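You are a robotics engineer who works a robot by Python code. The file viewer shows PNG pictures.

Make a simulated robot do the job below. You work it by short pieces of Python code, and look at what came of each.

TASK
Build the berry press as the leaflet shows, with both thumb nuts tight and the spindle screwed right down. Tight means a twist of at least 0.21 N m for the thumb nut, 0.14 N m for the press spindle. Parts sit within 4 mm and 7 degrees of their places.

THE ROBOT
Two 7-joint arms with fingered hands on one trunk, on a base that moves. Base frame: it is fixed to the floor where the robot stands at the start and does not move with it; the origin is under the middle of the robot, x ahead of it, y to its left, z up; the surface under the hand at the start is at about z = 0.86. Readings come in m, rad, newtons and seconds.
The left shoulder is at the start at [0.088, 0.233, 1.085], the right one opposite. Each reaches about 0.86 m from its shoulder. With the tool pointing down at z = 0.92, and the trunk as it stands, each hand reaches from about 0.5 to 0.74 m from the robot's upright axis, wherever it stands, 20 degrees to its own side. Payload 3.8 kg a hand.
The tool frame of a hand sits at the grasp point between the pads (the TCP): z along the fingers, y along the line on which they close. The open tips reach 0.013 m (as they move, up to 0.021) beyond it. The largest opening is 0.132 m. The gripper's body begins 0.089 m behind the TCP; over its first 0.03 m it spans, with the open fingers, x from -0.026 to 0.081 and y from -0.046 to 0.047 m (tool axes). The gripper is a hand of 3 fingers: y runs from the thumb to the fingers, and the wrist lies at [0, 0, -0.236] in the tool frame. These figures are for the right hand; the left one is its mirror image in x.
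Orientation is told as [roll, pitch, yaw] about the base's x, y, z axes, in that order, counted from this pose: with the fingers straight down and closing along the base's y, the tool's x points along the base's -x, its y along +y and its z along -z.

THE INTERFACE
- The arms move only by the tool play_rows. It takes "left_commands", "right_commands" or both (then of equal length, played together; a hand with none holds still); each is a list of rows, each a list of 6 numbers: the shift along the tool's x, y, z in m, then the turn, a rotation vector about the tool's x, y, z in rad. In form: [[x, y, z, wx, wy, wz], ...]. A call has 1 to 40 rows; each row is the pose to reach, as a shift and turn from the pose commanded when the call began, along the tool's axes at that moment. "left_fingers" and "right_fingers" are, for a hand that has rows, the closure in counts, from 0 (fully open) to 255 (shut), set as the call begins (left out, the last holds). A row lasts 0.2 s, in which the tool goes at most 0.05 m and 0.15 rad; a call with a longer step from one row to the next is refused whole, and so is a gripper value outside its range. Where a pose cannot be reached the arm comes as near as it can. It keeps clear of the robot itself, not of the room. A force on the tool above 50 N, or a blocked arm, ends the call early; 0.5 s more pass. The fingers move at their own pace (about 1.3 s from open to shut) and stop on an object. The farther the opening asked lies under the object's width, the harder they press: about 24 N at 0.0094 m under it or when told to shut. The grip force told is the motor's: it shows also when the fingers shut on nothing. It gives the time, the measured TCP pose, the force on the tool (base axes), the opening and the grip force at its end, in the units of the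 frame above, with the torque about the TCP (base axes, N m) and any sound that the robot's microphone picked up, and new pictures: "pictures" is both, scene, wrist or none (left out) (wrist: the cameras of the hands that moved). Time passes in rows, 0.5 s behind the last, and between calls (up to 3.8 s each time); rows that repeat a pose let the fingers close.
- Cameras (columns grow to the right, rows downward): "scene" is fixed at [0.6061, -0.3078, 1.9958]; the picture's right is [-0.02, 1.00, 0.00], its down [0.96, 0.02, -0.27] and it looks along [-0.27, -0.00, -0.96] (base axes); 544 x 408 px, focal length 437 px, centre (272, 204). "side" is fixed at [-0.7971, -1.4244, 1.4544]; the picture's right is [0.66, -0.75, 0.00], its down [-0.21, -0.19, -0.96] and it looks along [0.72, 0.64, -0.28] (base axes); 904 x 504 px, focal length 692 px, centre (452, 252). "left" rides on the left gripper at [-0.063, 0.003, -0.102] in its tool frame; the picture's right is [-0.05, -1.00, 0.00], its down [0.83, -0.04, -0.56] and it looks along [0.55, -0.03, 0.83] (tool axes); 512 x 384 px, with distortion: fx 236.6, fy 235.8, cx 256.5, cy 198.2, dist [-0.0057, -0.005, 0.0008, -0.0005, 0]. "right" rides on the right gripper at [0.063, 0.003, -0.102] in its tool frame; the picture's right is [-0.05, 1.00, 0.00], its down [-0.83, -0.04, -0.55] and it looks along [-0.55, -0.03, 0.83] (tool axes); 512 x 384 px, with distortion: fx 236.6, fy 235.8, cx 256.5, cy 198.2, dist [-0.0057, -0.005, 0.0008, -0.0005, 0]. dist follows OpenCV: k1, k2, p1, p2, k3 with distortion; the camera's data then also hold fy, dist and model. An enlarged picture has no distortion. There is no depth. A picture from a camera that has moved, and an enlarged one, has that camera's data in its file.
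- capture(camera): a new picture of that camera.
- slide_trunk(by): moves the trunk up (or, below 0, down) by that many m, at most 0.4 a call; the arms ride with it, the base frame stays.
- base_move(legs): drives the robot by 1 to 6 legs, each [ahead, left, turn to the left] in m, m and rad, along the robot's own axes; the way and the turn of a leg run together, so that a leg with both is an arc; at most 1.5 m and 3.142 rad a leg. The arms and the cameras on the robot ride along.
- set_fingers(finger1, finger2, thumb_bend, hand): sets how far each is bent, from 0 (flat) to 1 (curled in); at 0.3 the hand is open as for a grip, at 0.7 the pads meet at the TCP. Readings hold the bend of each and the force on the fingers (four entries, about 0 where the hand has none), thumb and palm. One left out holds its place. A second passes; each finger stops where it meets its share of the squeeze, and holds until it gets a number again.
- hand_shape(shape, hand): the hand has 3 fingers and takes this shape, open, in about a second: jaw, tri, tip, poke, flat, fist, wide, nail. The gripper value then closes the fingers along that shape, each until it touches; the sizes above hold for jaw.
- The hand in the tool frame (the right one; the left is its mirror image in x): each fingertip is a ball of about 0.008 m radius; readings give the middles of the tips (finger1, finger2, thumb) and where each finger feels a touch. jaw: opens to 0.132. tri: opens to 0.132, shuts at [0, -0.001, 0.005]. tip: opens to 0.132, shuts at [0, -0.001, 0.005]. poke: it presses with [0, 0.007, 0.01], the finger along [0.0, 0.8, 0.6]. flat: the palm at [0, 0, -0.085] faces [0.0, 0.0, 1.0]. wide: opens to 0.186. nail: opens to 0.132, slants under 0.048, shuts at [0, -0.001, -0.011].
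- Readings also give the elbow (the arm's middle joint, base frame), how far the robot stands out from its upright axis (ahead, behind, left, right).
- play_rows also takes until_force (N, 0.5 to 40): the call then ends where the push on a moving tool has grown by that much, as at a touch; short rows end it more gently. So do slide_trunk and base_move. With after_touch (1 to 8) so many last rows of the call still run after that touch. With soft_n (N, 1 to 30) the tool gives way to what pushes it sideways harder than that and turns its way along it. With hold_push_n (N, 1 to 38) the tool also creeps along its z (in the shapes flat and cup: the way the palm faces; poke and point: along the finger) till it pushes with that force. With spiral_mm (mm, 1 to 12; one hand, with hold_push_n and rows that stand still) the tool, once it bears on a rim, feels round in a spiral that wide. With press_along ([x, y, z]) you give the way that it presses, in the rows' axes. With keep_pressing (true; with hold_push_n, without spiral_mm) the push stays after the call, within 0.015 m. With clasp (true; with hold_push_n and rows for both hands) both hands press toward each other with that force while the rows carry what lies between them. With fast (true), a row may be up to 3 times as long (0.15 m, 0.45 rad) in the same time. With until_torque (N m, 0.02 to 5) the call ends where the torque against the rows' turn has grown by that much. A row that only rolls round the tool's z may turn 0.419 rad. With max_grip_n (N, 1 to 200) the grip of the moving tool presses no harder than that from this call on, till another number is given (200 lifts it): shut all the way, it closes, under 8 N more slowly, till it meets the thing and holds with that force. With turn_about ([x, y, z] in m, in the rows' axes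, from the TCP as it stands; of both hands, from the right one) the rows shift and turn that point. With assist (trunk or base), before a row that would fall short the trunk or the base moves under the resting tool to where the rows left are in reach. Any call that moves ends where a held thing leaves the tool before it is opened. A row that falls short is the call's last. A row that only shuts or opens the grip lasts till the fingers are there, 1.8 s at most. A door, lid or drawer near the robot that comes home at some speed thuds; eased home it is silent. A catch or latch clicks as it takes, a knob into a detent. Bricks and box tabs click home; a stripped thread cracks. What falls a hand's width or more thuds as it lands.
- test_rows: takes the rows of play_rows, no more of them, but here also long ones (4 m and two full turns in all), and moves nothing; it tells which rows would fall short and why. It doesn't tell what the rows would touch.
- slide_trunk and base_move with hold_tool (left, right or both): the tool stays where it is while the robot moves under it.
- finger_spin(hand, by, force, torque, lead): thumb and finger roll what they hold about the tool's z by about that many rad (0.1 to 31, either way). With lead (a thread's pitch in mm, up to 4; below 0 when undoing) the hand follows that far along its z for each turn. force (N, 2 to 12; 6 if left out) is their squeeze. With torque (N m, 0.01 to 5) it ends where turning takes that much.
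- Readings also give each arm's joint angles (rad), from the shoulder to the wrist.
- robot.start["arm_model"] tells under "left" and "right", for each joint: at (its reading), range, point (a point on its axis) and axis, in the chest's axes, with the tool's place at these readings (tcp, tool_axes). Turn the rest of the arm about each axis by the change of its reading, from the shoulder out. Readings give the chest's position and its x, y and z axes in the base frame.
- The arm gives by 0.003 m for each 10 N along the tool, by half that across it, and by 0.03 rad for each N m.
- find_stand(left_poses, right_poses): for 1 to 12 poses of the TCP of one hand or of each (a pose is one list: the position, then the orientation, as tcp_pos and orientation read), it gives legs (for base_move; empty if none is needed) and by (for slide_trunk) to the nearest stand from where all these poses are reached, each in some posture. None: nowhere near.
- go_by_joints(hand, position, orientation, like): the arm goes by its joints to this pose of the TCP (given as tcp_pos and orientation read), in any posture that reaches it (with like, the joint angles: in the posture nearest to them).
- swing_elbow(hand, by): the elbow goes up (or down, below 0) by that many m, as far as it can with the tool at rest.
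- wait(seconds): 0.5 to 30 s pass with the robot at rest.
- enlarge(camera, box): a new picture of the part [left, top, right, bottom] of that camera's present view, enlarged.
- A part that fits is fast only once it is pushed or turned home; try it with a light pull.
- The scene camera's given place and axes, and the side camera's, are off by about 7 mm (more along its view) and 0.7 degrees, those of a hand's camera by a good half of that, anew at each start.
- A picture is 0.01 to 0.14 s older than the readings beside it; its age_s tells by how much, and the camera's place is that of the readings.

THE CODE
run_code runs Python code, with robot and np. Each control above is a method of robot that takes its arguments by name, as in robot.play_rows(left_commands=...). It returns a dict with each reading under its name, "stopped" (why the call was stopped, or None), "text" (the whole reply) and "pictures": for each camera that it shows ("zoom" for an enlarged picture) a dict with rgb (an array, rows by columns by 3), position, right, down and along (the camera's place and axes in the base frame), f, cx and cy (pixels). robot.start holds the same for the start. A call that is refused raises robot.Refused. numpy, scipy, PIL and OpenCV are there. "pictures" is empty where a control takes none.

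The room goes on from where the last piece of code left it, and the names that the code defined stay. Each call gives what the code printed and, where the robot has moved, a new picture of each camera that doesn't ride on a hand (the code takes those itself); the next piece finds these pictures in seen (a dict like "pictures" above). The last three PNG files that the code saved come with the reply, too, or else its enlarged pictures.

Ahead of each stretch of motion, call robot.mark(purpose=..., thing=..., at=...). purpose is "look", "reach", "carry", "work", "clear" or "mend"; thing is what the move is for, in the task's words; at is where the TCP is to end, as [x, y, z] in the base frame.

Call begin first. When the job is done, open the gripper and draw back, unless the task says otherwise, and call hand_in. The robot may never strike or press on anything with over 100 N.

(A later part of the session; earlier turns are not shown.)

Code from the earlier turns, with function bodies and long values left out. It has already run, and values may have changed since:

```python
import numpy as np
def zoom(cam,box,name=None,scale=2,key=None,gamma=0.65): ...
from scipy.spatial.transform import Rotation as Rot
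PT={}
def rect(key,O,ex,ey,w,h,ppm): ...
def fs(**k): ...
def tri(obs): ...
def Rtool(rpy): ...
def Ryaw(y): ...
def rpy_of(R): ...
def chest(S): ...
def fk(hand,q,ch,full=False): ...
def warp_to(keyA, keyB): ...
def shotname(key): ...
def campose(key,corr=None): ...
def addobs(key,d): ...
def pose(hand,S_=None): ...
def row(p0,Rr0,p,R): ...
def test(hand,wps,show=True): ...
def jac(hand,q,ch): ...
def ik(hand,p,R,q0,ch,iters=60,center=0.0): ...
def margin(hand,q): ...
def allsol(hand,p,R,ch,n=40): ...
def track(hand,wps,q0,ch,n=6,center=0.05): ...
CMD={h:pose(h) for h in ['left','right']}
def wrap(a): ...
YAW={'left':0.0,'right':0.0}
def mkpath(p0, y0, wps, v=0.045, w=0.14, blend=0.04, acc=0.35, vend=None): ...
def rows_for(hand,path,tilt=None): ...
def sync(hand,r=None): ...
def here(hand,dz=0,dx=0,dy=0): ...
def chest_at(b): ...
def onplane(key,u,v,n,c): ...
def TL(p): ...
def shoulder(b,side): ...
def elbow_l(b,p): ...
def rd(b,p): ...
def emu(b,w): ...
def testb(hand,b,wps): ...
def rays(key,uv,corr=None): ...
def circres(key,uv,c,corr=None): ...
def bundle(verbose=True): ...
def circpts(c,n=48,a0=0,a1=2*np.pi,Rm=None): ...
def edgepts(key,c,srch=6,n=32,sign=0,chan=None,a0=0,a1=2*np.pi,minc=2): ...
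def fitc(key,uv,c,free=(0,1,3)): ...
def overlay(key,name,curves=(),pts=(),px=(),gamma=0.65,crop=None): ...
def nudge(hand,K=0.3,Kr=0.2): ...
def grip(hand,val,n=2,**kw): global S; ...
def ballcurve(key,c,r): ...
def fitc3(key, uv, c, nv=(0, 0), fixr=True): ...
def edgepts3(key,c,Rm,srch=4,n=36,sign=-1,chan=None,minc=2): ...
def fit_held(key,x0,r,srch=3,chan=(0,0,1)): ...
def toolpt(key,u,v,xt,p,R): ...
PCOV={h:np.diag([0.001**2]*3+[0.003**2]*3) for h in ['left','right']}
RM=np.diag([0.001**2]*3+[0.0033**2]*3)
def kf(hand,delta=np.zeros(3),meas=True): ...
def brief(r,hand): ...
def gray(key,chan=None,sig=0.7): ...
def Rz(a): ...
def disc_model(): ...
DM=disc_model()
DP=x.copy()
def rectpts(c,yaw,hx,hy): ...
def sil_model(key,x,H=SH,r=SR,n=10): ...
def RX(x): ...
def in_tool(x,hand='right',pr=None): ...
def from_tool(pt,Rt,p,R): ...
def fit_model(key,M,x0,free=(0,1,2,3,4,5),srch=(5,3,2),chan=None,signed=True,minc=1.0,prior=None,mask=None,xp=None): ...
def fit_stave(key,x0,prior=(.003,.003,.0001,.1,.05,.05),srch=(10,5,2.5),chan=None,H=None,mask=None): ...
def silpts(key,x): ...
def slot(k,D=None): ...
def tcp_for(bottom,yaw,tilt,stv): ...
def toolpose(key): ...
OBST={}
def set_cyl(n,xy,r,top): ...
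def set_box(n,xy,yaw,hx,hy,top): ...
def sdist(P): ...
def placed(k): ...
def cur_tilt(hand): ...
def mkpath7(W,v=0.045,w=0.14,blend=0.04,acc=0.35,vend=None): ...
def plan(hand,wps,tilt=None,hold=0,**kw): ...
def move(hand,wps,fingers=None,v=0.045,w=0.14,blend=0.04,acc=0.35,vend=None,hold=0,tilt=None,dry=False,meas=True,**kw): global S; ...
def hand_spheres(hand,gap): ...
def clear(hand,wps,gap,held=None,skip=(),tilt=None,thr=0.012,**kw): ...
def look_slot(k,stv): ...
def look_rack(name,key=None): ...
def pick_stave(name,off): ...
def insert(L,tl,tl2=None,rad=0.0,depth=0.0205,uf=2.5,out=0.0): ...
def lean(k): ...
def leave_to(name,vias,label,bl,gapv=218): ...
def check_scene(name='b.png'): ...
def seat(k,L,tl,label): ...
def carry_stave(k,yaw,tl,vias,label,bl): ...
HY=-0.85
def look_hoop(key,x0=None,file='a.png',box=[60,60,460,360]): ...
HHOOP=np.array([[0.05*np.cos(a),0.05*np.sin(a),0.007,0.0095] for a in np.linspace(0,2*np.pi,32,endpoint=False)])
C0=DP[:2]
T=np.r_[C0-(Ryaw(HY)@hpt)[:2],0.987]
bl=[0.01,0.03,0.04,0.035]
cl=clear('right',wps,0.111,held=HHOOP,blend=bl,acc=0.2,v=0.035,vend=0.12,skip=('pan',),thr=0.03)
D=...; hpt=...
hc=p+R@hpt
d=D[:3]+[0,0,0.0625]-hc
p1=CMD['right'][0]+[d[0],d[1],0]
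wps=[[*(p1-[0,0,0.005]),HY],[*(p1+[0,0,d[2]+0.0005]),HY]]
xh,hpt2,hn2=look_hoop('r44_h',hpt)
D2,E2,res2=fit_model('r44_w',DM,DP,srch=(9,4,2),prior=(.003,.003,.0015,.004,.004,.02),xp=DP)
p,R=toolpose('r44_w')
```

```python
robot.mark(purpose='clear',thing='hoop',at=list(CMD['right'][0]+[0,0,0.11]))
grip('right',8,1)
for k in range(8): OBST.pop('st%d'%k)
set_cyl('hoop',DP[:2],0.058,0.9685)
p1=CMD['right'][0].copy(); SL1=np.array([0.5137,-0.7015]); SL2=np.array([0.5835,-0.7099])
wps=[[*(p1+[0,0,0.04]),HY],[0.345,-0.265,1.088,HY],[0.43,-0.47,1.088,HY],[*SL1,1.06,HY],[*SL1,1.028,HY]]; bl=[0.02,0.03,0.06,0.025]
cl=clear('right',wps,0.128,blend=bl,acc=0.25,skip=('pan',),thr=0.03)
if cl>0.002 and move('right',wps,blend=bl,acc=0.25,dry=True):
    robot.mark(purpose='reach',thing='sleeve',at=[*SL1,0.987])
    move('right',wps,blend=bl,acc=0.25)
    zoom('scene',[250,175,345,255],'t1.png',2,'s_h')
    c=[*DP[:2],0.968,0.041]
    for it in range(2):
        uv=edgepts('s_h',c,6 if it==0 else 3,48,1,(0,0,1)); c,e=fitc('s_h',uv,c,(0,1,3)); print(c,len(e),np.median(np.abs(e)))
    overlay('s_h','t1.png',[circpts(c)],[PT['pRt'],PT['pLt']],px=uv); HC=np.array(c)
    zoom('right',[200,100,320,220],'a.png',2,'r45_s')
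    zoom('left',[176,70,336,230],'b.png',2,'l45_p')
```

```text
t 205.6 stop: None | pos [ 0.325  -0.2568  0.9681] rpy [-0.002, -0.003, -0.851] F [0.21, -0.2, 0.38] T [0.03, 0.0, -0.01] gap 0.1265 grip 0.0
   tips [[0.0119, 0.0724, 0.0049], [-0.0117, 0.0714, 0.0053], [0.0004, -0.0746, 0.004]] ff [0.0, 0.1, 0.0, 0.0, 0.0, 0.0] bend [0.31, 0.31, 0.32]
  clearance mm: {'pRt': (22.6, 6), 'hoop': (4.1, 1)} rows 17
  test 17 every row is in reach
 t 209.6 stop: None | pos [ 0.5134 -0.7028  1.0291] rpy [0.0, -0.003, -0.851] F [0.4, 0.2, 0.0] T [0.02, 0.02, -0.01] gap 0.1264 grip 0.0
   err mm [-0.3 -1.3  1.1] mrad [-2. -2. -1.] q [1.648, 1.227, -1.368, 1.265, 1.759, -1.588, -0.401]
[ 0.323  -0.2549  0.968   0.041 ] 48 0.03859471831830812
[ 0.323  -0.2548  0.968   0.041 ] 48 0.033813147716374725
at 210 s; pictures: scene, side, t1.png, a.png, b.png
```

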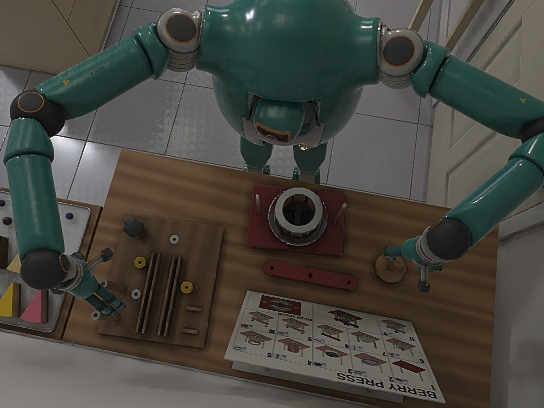

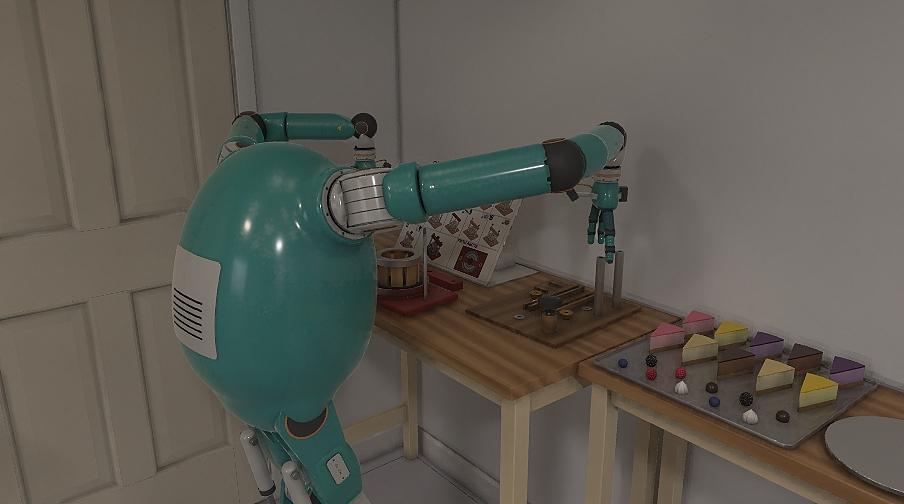

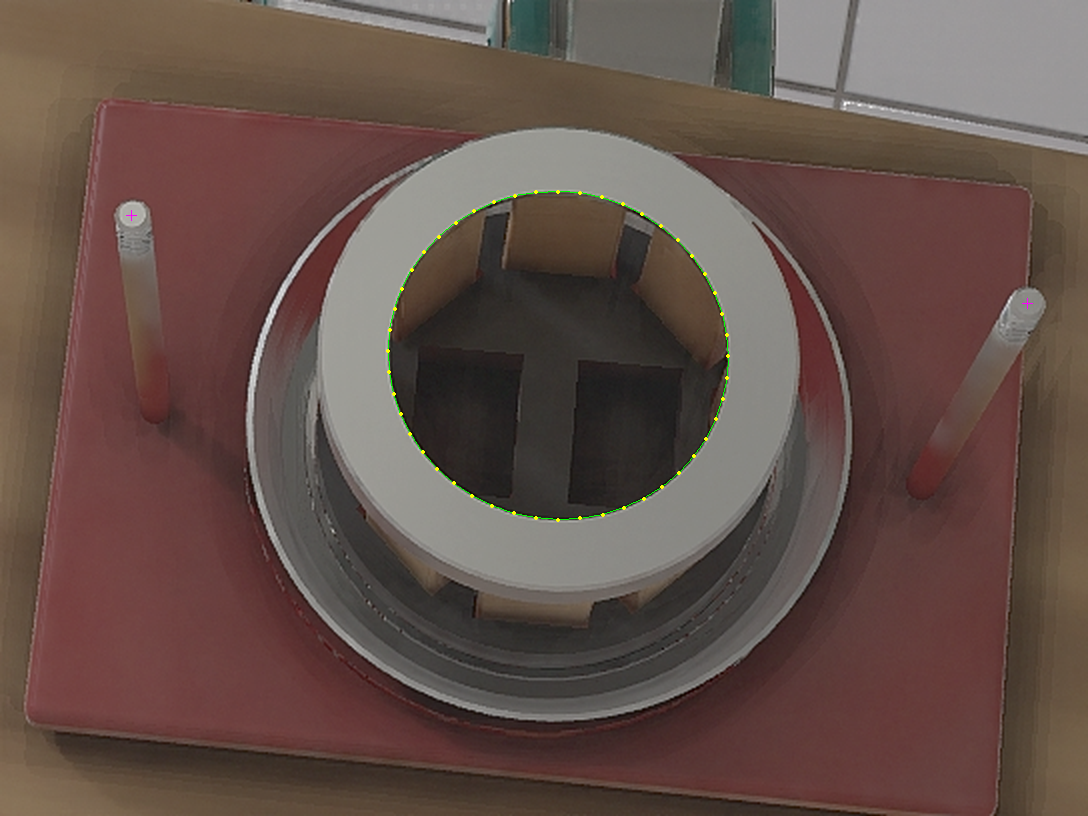

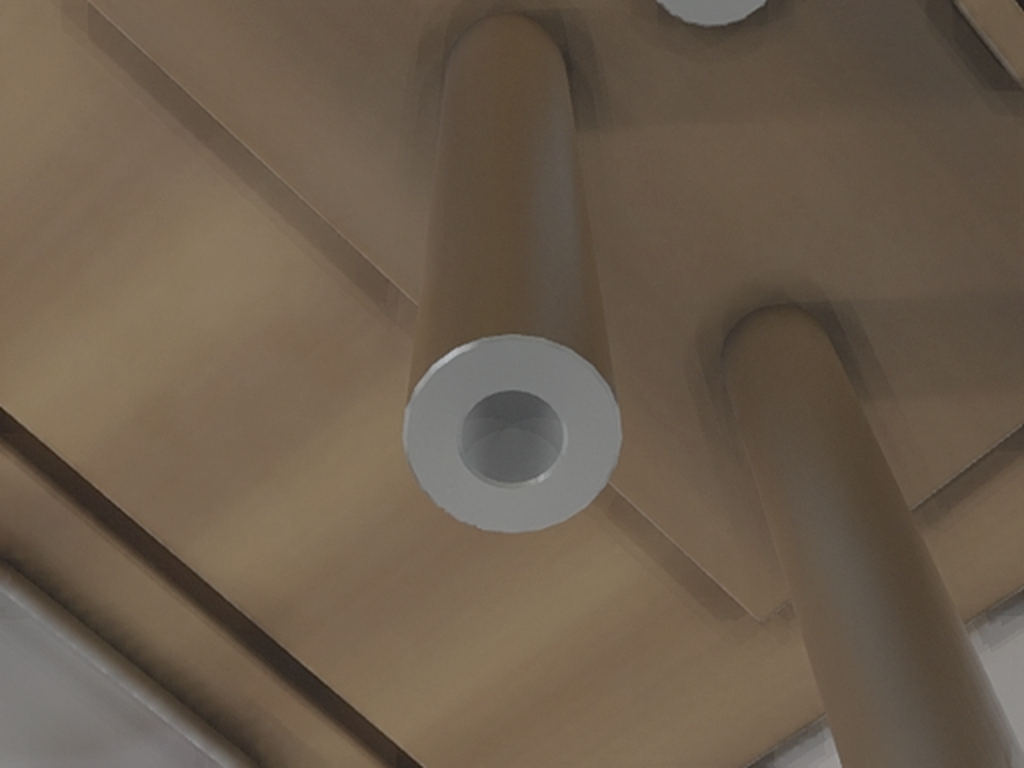

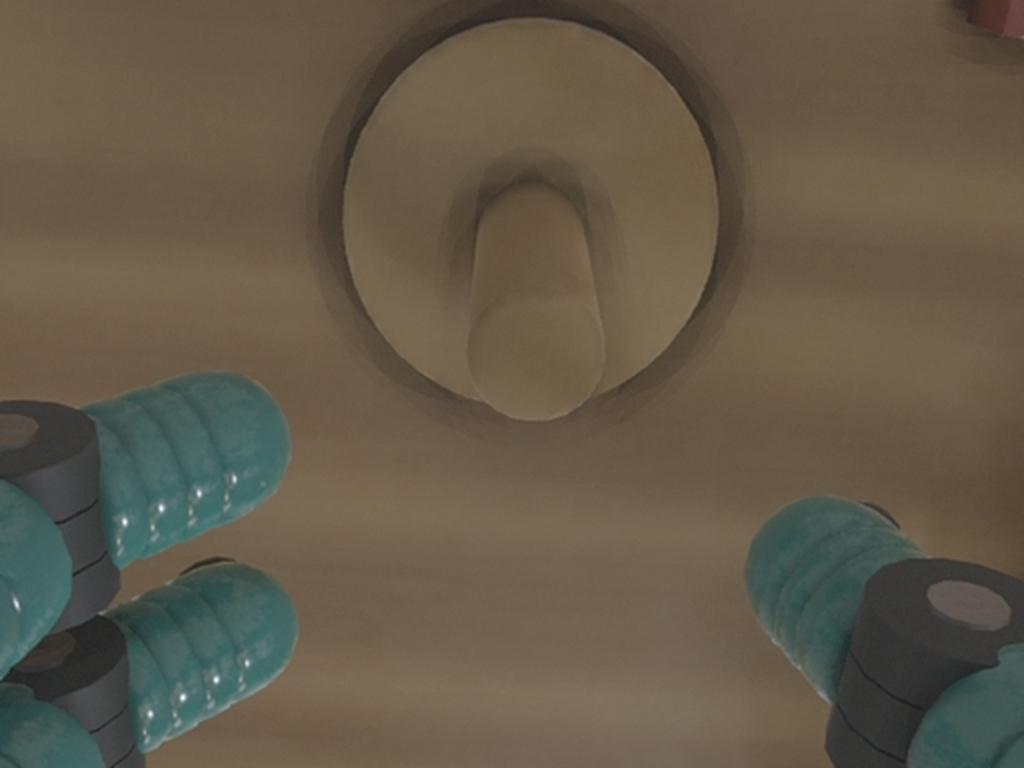

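```python
sync('left'); PCOV['left']=RM.copy()
p,R=toolpose('l45_p'); print(p,CMD['left'][0],YAW['left'],cur_tilt('left'))
c=[0.4478,-0.0114,0.873,0.0393]
for it in range(2):
    uv=edgepts('l45_p',c,10 if it==0 else 3,48,-1,(1,0,0)); c,e=fitc('l45_p',uv,c,(0,1,3)); print(c,len(e),np.median(np.abs(e)))
cs=[*c[:2],0.944,0.011]
for it in range(2):
    uv2=edgepts('l45_p',cs,6 if it==0 else 3,20,-1,(1,0,0),a0=np.pi/2-0.17-0.2,a1=3*np.pi/2-0.17+0.2); cs,e=fitc('l45_p',uv2,cs,(0,1,3)); print(cs,len(e),np.median(np.abs(e)))
cs2,e=fitc('l45_p',uv2,[*c[:2],0.944,0.011],(2,3)); print(cs2,np.median(np.abs(e)))
overlay('l45_p','b.png',[circpts(c),circpts(cs)],px=np.r_[uv,uv2])
LY=YAW['left']
tg=np.r_[CMD['left'][0][:2]+(c[:2]-p[:2]),0.940]; print(tg)
robot.mark(purpose='reach',thing='plunger',at=list(tg))
move('left',[[*tg[:2],0.975,LY],[*tg,LY]],v=0.03,blend=0.01,fingers=178)
zoom('left',[156,70,356,270],'a.png',2,'l46_p')
p,R=toolpose('l46_p'); c=[*p[:2],p[2]-0.067,c[3]]
for it in range(2):
    uv=edgepts('l46_p',c,12 if it==0 else 3,48,-1,(1,0,0)); c,e=fitc('l46_p',uv,c,(0,1,2)); print(c,len(e),np.median(np.abs(e)))
print('disc in tool',R.T@(c[:3]-p)*1000)
overlay('l46_p','a.png',[circpts(c),circpts([*c[:2],c[2]+0.071,0.011])],px=uv)
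```

```text
[ 0.4487 -0.009   1.0104] [ 0.4478 -0.0084  1.0109] -0.1669999999999999 [0.001 0.    0.   ]
[ 0.4488 -0.0109  0.873   0.0388] 48 0.1352918144109182
[ 0.4489 -0.011   0.873   0.0388] 44 0.1344903528560472
[ 0.4491 -0.0109  0.944   0.0109] 14 0.024173064067465305
[ 0.4491 -0.0109  0.944   0.011 ] 14 0.025791601683157382
[ 0.4489 -0.011   0.9438  0.0108] 0.05264709651800693
[ 0.448  -0.0104  0.94  ]
 t 211.0 stop: None | pos [ 0.4494 -0.011   0.9394] rpy [-0.002, 0.0, -0.167] F [-0.1, 0.4, -0.3] T [0.01, -0.01, 0.03] gap 0.0398 grip 0.0
   err mm [ 1.4 -0.6 -0.6] mrad [-2.  0. -0.] q [1.328, 1.388, -1.192, 1.916, -1.524, 1.442, -0.834]
[ 0.4483 -0.0106  0.8715  0.0388] 40 0.1721315246835171
[ 0.4481 -0.0106  0.8713  0.0388] 34 0.07846494247786437
disc in tool [ 1.2191 -0.3454 67.5529]
at 211 s; pictures: scene, side, b.png, a.png
```

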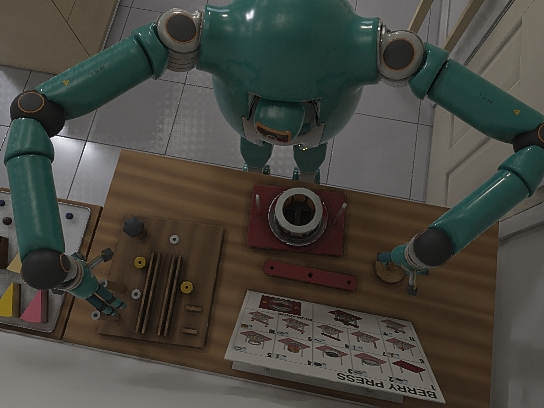

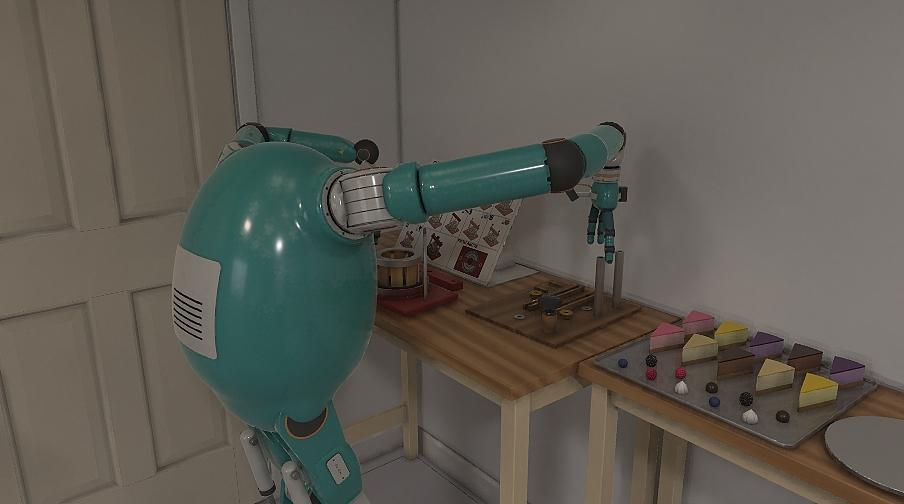

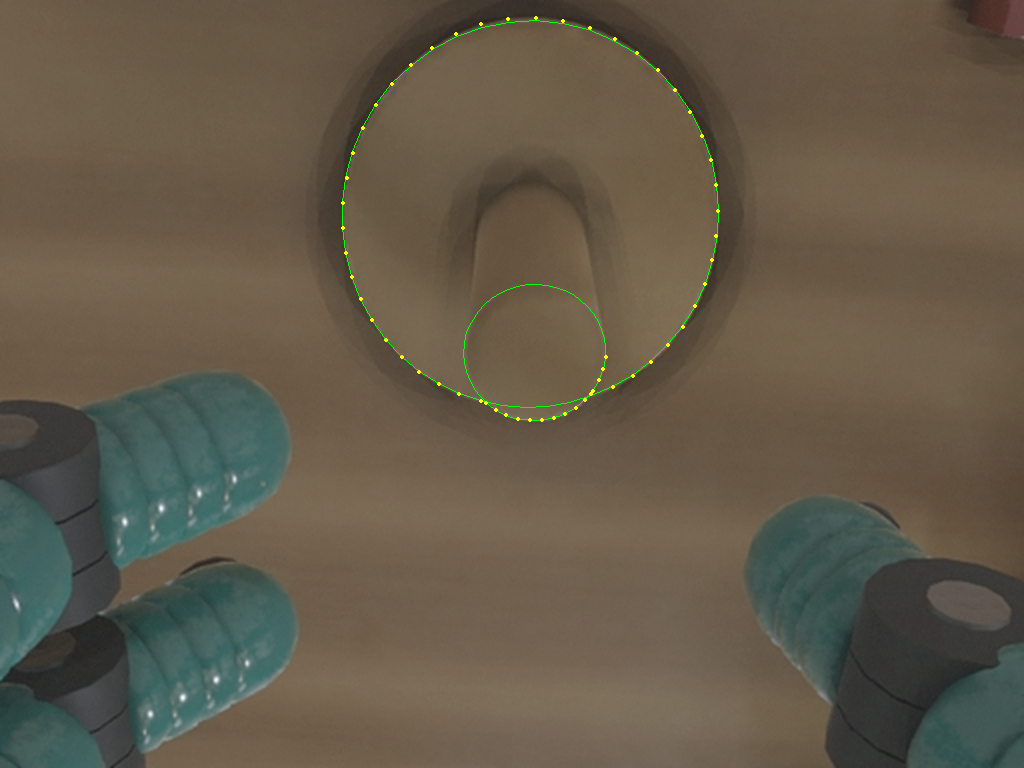

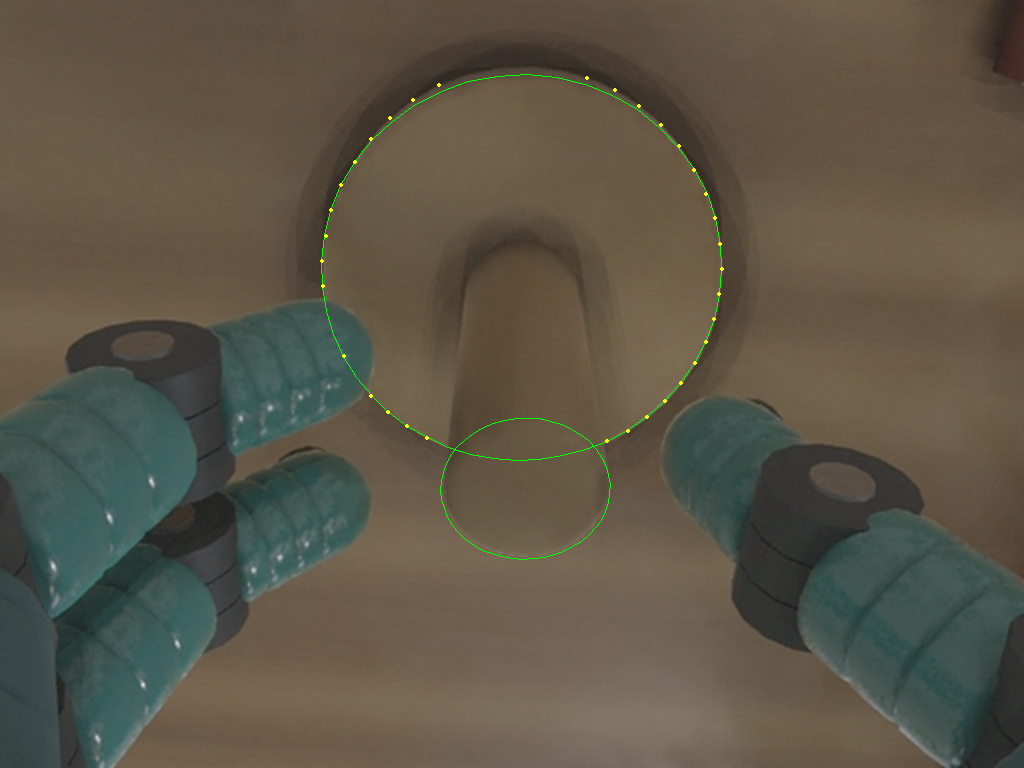

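```python
r=grip('left',255,1,max_grip_n=14)
zoom('left',[156,70,356,270],'a.png',2,'l47_p')
p,R=toolpose('l47_p'); c=[*p[:2],p[2]-0.067,0.0388]
for it in range(2):
    uv=edgepts('l47_p',c,12 if it==0 else 3,48,-1,(1,0,0)); c,e=fitc('l47_p',uv,c,(0,1,2)); print(c,len(e),np.median(np.abs(e)))
print('disc in tool',R.T@(c[:3]-p)*1000)
overlay('l47_p','a.png',[circpts(c),circpts([*c[:2],c[2]+0.071,0.011])],px=uv)
```

```text
t 212.5 stop: None | pos [ 0.4494 -0.0109  0.9389] rpy [-0.001, 0.0, -0.166] F [0.07, -0.1, 0.05] T [0.03, 0.02, 0.01] gap 0.0152 grip 6.7
    left_touch : [[-0.006, 0.0075, 0.0056], [0.0086, 0.0099, 0.0047], [0.0017, -0.0104, 0.0039]]
   tips [[-0.0114, 0.0122, 0.0054], [0.0123, 0.0155, 0.0053], [0.0006, -0.0177, 0.0042]] ff [0.7, 0.9, 0.0, 0.0, 1.5, 0.0] bend [0.68, 0.65, 0.65]
[ 0.4488 -0.0088  0.8704  0.0388] 40 0.29857237333891223
[ 0.4488 -0.0088  0.8708  0.0388] 34 0.28717551663925833
disc in tool [ 0.7424  1.3404 67.5728]
at 212 s; pictures: scene, side, a.png
```

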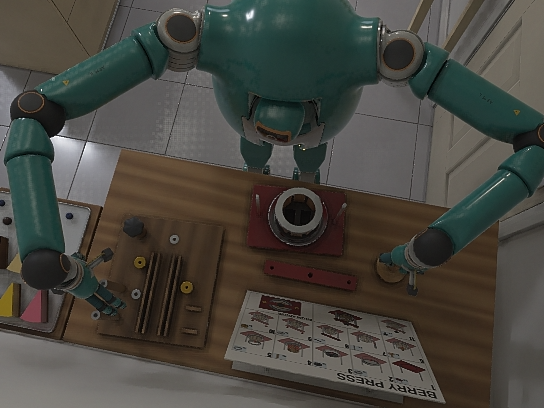

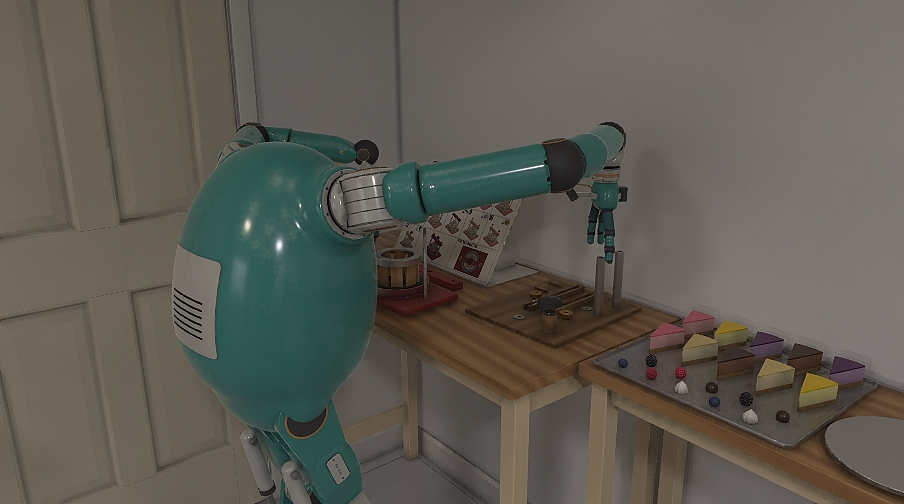

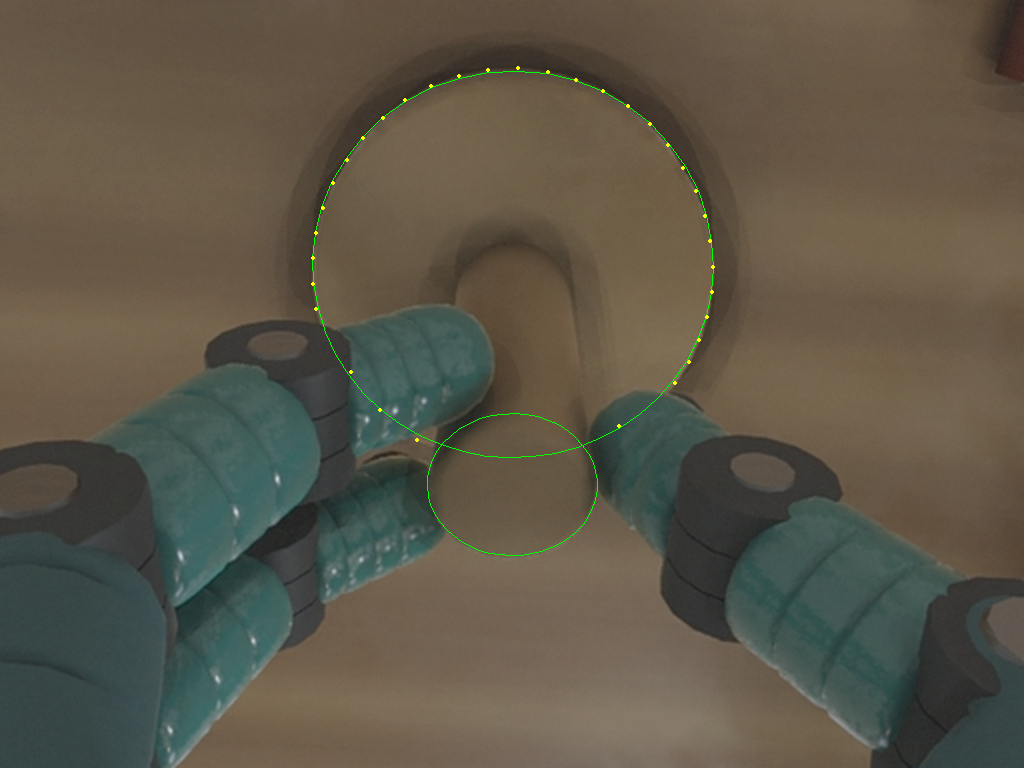

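```python
r=robot.wait(seconds=0.5); S=r; brief(r,'left'); print(r['left_finger forces'],r['left_fingertips'])
OBST.pop('plstem',None)
HPL=np.array([[0.031*np.cos(a),0.031*np.sin(a),0.074,0.009] for a in np.linspace(0,2*np.pi,24,endpoint=False)])
T=np.r_[HC[:2]-(Ryaw(LY)@[0.0005,0.001,0])[:2],0.968+0.081+0.010]
p1=CMD['left'][0].copy()
wps=[[*(p1+[0,0,0.03]),LY],[0.44,-0.08,1.05,LY],[0.405,-0.215,1.075,LY],[T[0],T[1],1.075,LY],[*T,LY]]; bl=[0.015,0.04,0.04,0.012]
cl=clear('left',wps,0.016,held=HPL,blend=bl,acc=0.2,v=0.035,skip=('pan',),thr=0.04)
ok=move('left',wps,blend=bl,acc=0.2,v=0.035,dry=True)
if cl>0.005 and ok and min(r['left_finger forces'][:2])>2.5:
    robot.mark(purpose='carry',thing='plunger',at=[T[0],T[1],0.982])
    move('left',wps,blend=bl,acc=0.2,v=0.035,meas='load')
    zoom('left',[156,50,356,250],'a.png',2,'l48_p')
    zoom('scene',[250,175,345,255],'t1.png',2,'s_p'); zoom('side',[370,205,450,295],'c.png',2,'d_p')
```

```text
t 213.0 stop: None | pos [ 0.4491 -0.0118  0.9387] rpy [-0.001, 0.002, -0.166] F [-0.03, -0.21, 0.22] T [0.0, 0.04, 0.01] gap 0.0135 grip 10.1
    left_touch : [[-0.0071, 0.0071, 0.0056], [0.0083, 0.0112, 0.0045], [0.0011, -0.009, 0.0042]]
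[3.7, 5.1, 0.0, 0.0, 8.2, 0.0] [[-0.0119, 0.0112, 0.0049], [0.0122, 0.0149, 0.0047], [-0.0001, -0.0157, 0.0045]]
  clearance mm: {'pLt': (39.9, 10), 'hoop': (7.5, 15)} rows 15
  test 15 every row is in reach
 t 216.4 stop: None | pos [ 0.3223 -0.2585  1.0593] rpy [-0.001, 0.0, -0.167] F [1.3, 0.4, -0.1] T [0.01, 0.01, -0.02] gap 0.0143 grip 14.1
    left_touch : [[-0.0061, 0.0069, 0.0038], [0.0089, 0.011, 0.0049], [0.0009, -0.0089, 0.0044]]
   err mm [-1.  -2.6  0.3] mrad [-1.  0. -0.] q [1.789, 0.853, -1.138, 2.126, -1.288, 1.635, 0.019]
at 216 s; pictures: scene, side, a.png, t1.png, c.png
```

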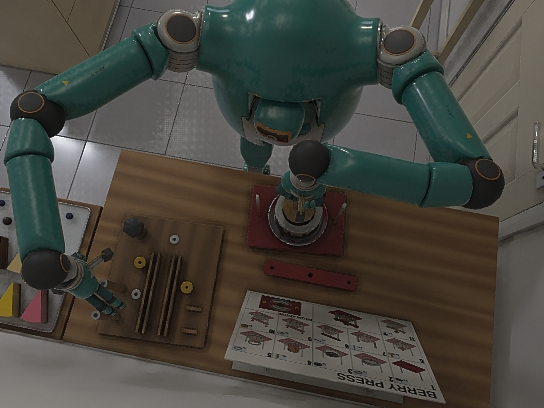

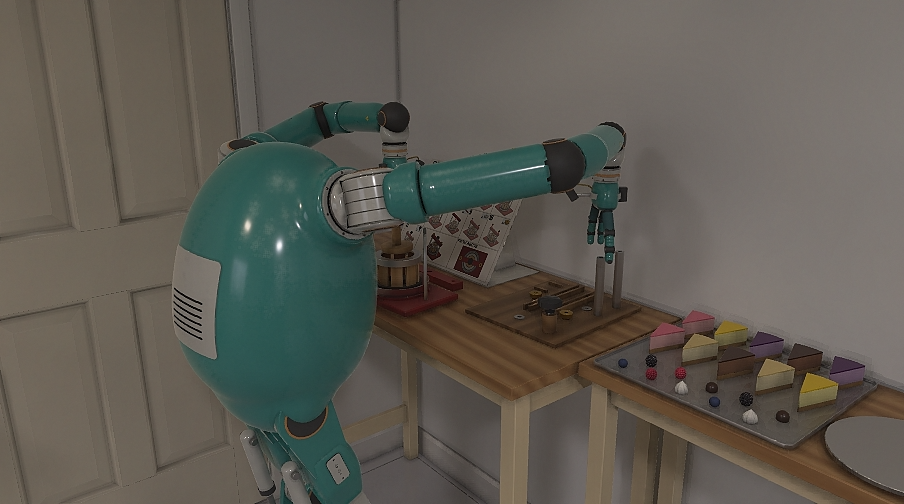

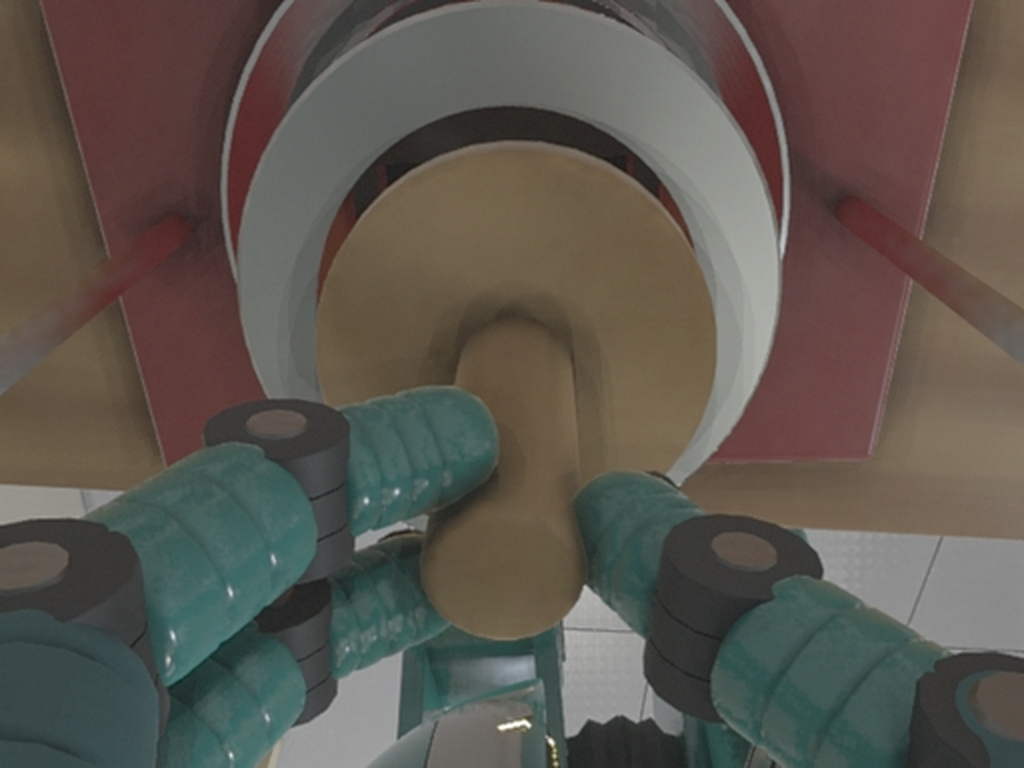

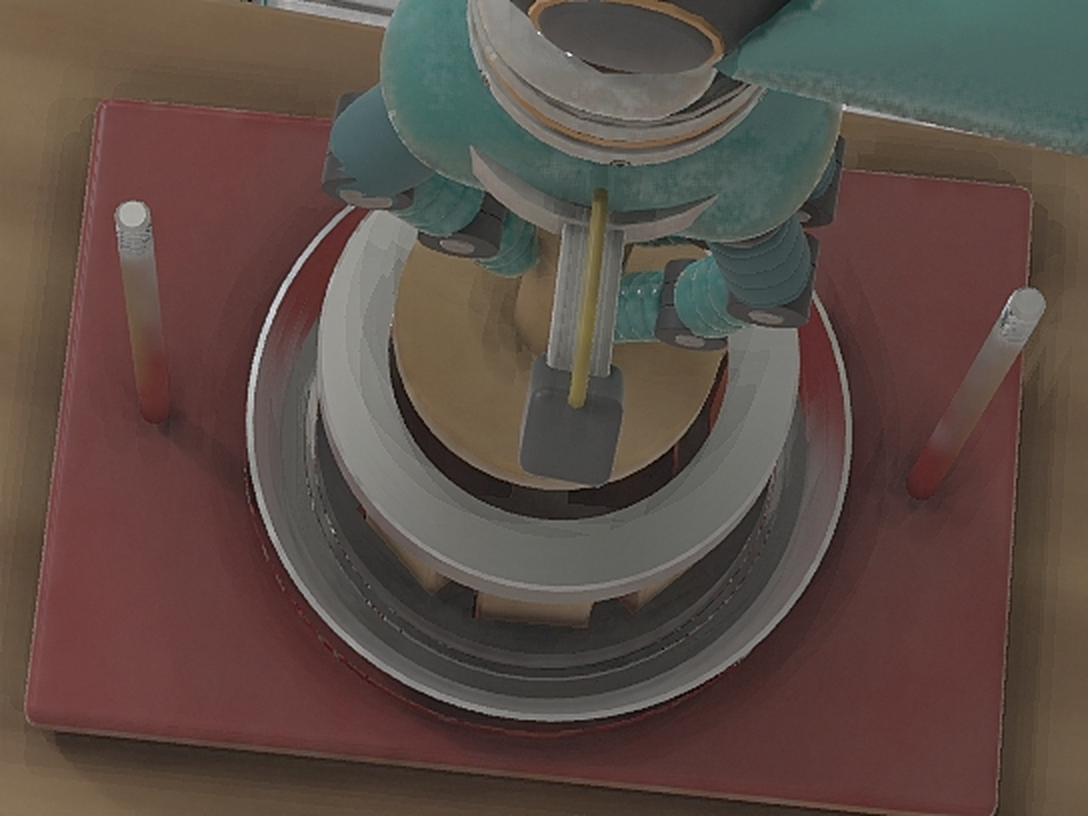

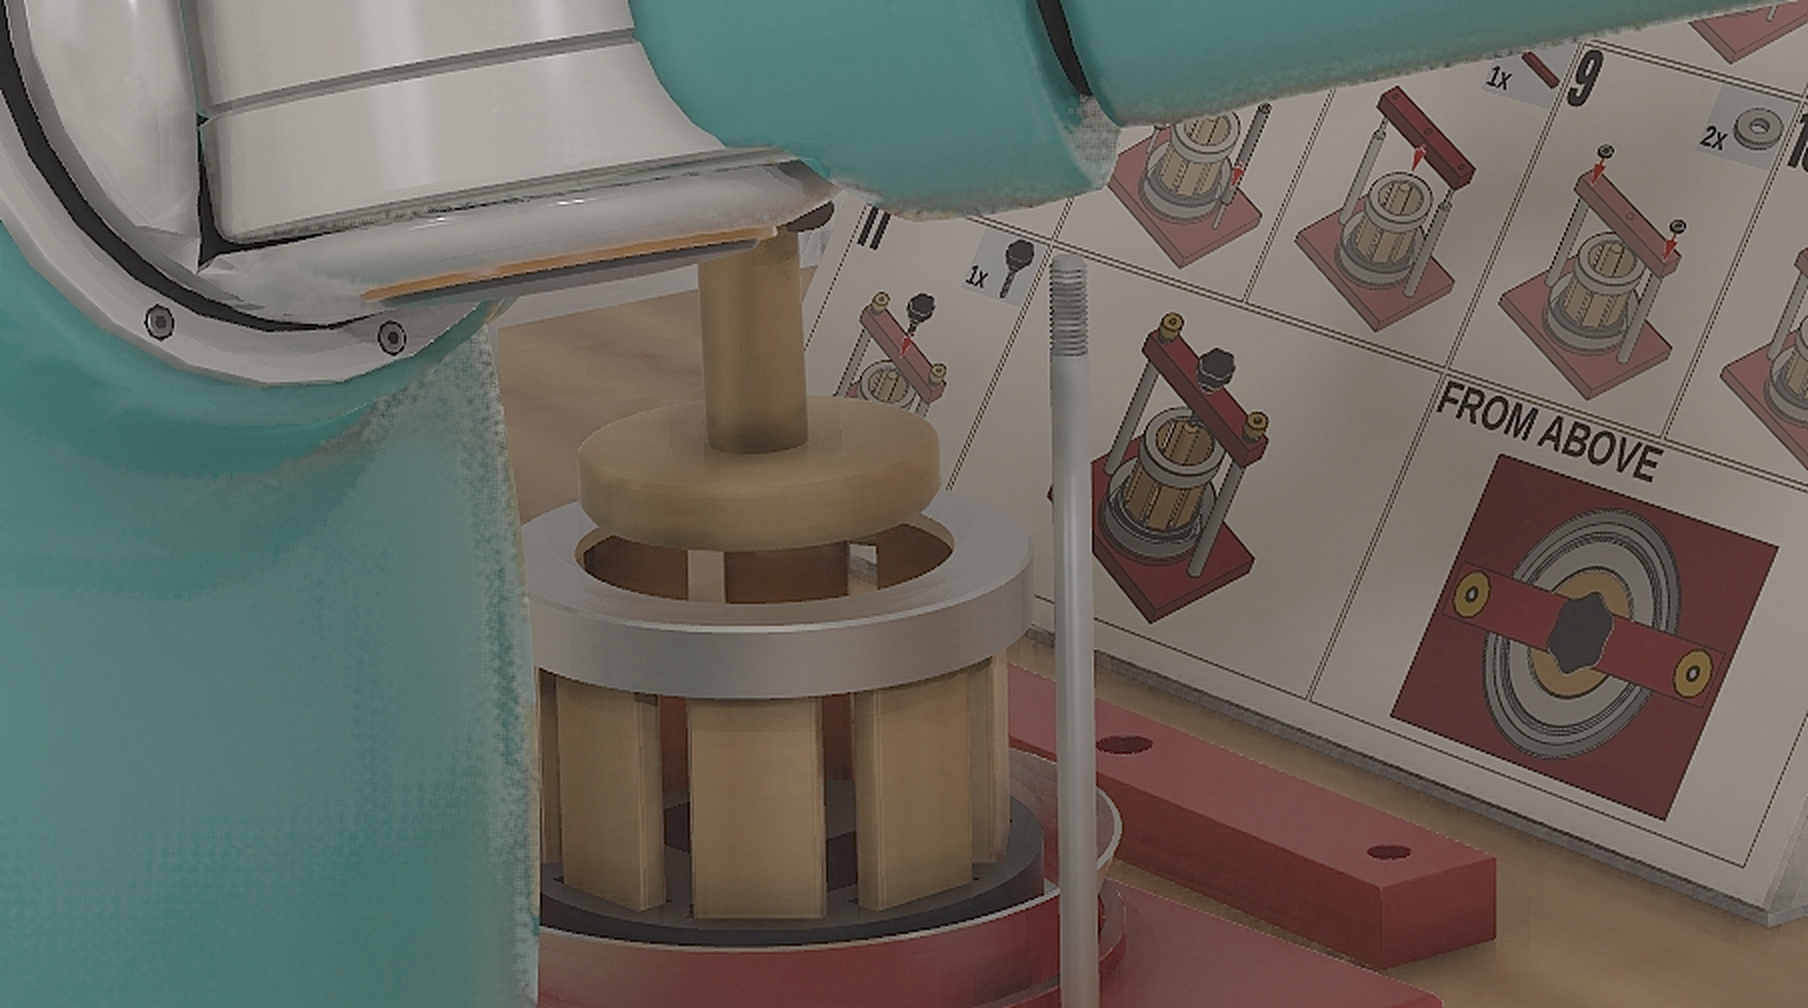

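```python
key='l48_p'; p,R=toolpose(key)
c=[*HC[:2],0.968,0.0573]
for it in range(2):
    uvo=edgepts(key,c,10 if it==0 else 3,40,-1,(0,0,1),a0=-2.3,a1=2.3); c,e=fitc(key,uvo,c,(0,1,2)); print('hoop outer',c,len(e),np.median(np.abs(e)))
ci=[*c[:3],0.041]
uvi=edgepts(key,ci,5,24,1,(0,0,1),a0=-1.3,a1=1.1); ci,e=fitc(key,uvi,ci,(0,1)); print('hoop inner',ci,np.median(np.abs(e)))
cp=[*p[:2],p[2]-0.0675,0.0388]
for it in range(2):
    uvp=np.r_[edgepts(key,cp,12 if it==0 else 3,14,1,(-1,0,1),a0=0.7,a1=1.9),edgepts(key,cp,12 if it==0 else 3,18,1,(-1,0,1),a0=-2.5,a1=-1.0)]; cp,e=fitc(key,uvp,cp,(0,1)); print('plunger top',cp,len(e),np.median(np.abs(e)))
cs=[*p[:2],p[2]+0.0035,0.0108]
uvs=edgepts(key,cs,12,12,1,(-1,0,1),a0=2.0,a1=4.0); cs,e=fitc(key,uvs,cs,(0,1)); print('stem top',cs,len(e),np.median(np.abs(e)))
overlay(key,'a.png',[circpts(c),circpts(ci),circpts(cp),circpts(cs)],px=np.r_[uvo,uvi,uvp,uvs])
print('left cam: plunger - hoop mm',(cp[:3]-ci[:3])*1000,'stem',(cs[:3]-ci[:3])*1000)
cb=[*HC[:2],0.9795,0.0388]
for it in range(2):
    uvb=edgepts('s_p',cb,8 if it==0 else 3,24,-1,(1,0,0),a0=-1.2,a1=1.2); cb,e=fitc('s_p',uvb,cb,(0,1)); print('scene bottom',cb,len(e),np.median(np.abs(e)))
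print('scene: mm',(cb[:2]-HC[:2])*1000)
overlay('s_p','t1.png',[circpts(cb),circpts(HC)],px=uvb)
```

```text
hoop outer [ 0.3253 -0.253   0.9704  0.0573] 34 0.09682169667962473
hoop outer [ 0.3253 -0.2529  0.9702  0.0573] 32 0.04271806122610594
hoop inner [ 0.3245 -0.253   0.9702  0.041 ] 0.05209215446100029
plunger top [ 0.3219 -0.2543  0.9919  0.0388] 30 0.23078007549083351
plunger top [ 0.3219 -0.2543  0.9919  0.0388] 24 0.09927590886205989
stem top [ 0.3214 -0.2524  1.0629  0.0108] 12 0.07470074182993271
left cam: plunger - hoop mm [-2.5706 -1.3376 21.6434] stem [-3.0987  0.5632 92.6434]
scene bottom [ 0.3205 -0.2558  0.9795  0.0388] 24 0.0512839013971043
scene bottom [ 0.3205 -0.2558  0.9795  0.0388] 24 0.08120883379488025
scene: mm [-2.4177 -0.9645]
at 216 s; pictures: a.png, t1.png
```

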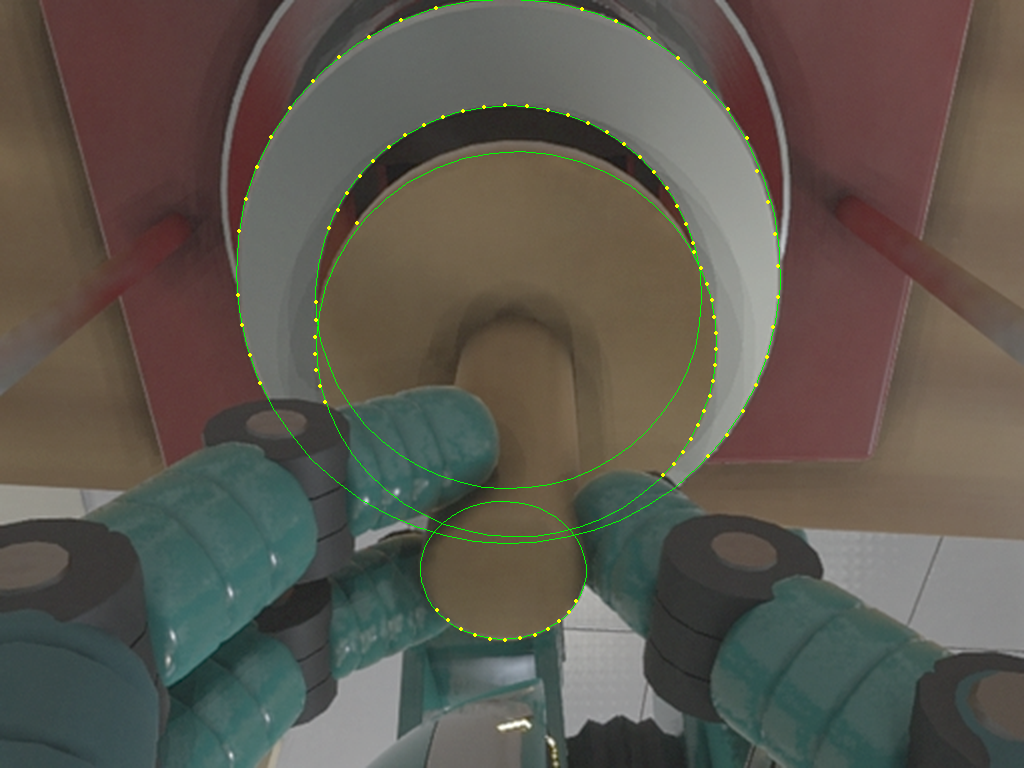

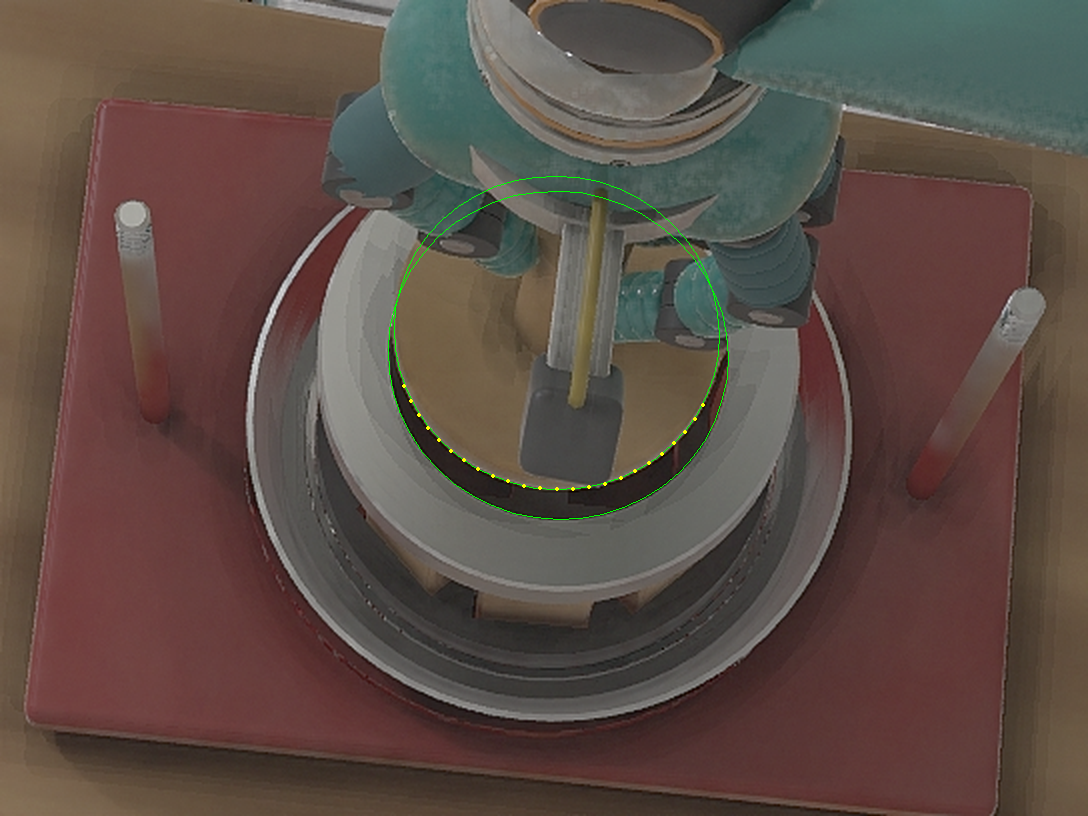

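```python
p1=CMD['left'][0]+[0.0024,0.0013,0]
wps=[[*(p1-[0,0,0.005]),LY],[*(p1-[0,0,0.03]),LY],[*(p1+[0.0008,0,-0.07]),LY],[*(p1+[0.0008,0,-0.081]),LY]]
clear('left',wps,0.016,skip=('pan',),v=0.005,acc=0.7,blend=0.001)
r=move('left',wps,v=0.005,acc=0.7,blend=0.001,until_force=2.5,meas=False)
zoom('left',[126,50,386,270],'a.png',2,'l49_p'); zoom('side',[370,205,450,295],'c.png',2,'d_p2')
```

```text
clearance mm: {'hoop': (-3.4, 17)} rows 17
 t 220.5 stop: stopped in row 17 (left hand): the force on the tool changed by as much as was asked; the commanded pose now lies on the row's line, as far along as the tool got | pos [ 0.3252 -0.2553  0.9803] rpy [-0.001, 0.0, -0.167] F [-0.2, 0.2, -0.1] T [-0.02, 0.02, -0.01] gap 0.0142 grip 14.5
    left_touch : [[-0.0068, 0.0068, 0.0044], [0.0084, 0.0096, 0.0041], [0.0016, -0.0094, 0.0037]]
at 221 s; pictures: scene, side, a.png, c.png
```

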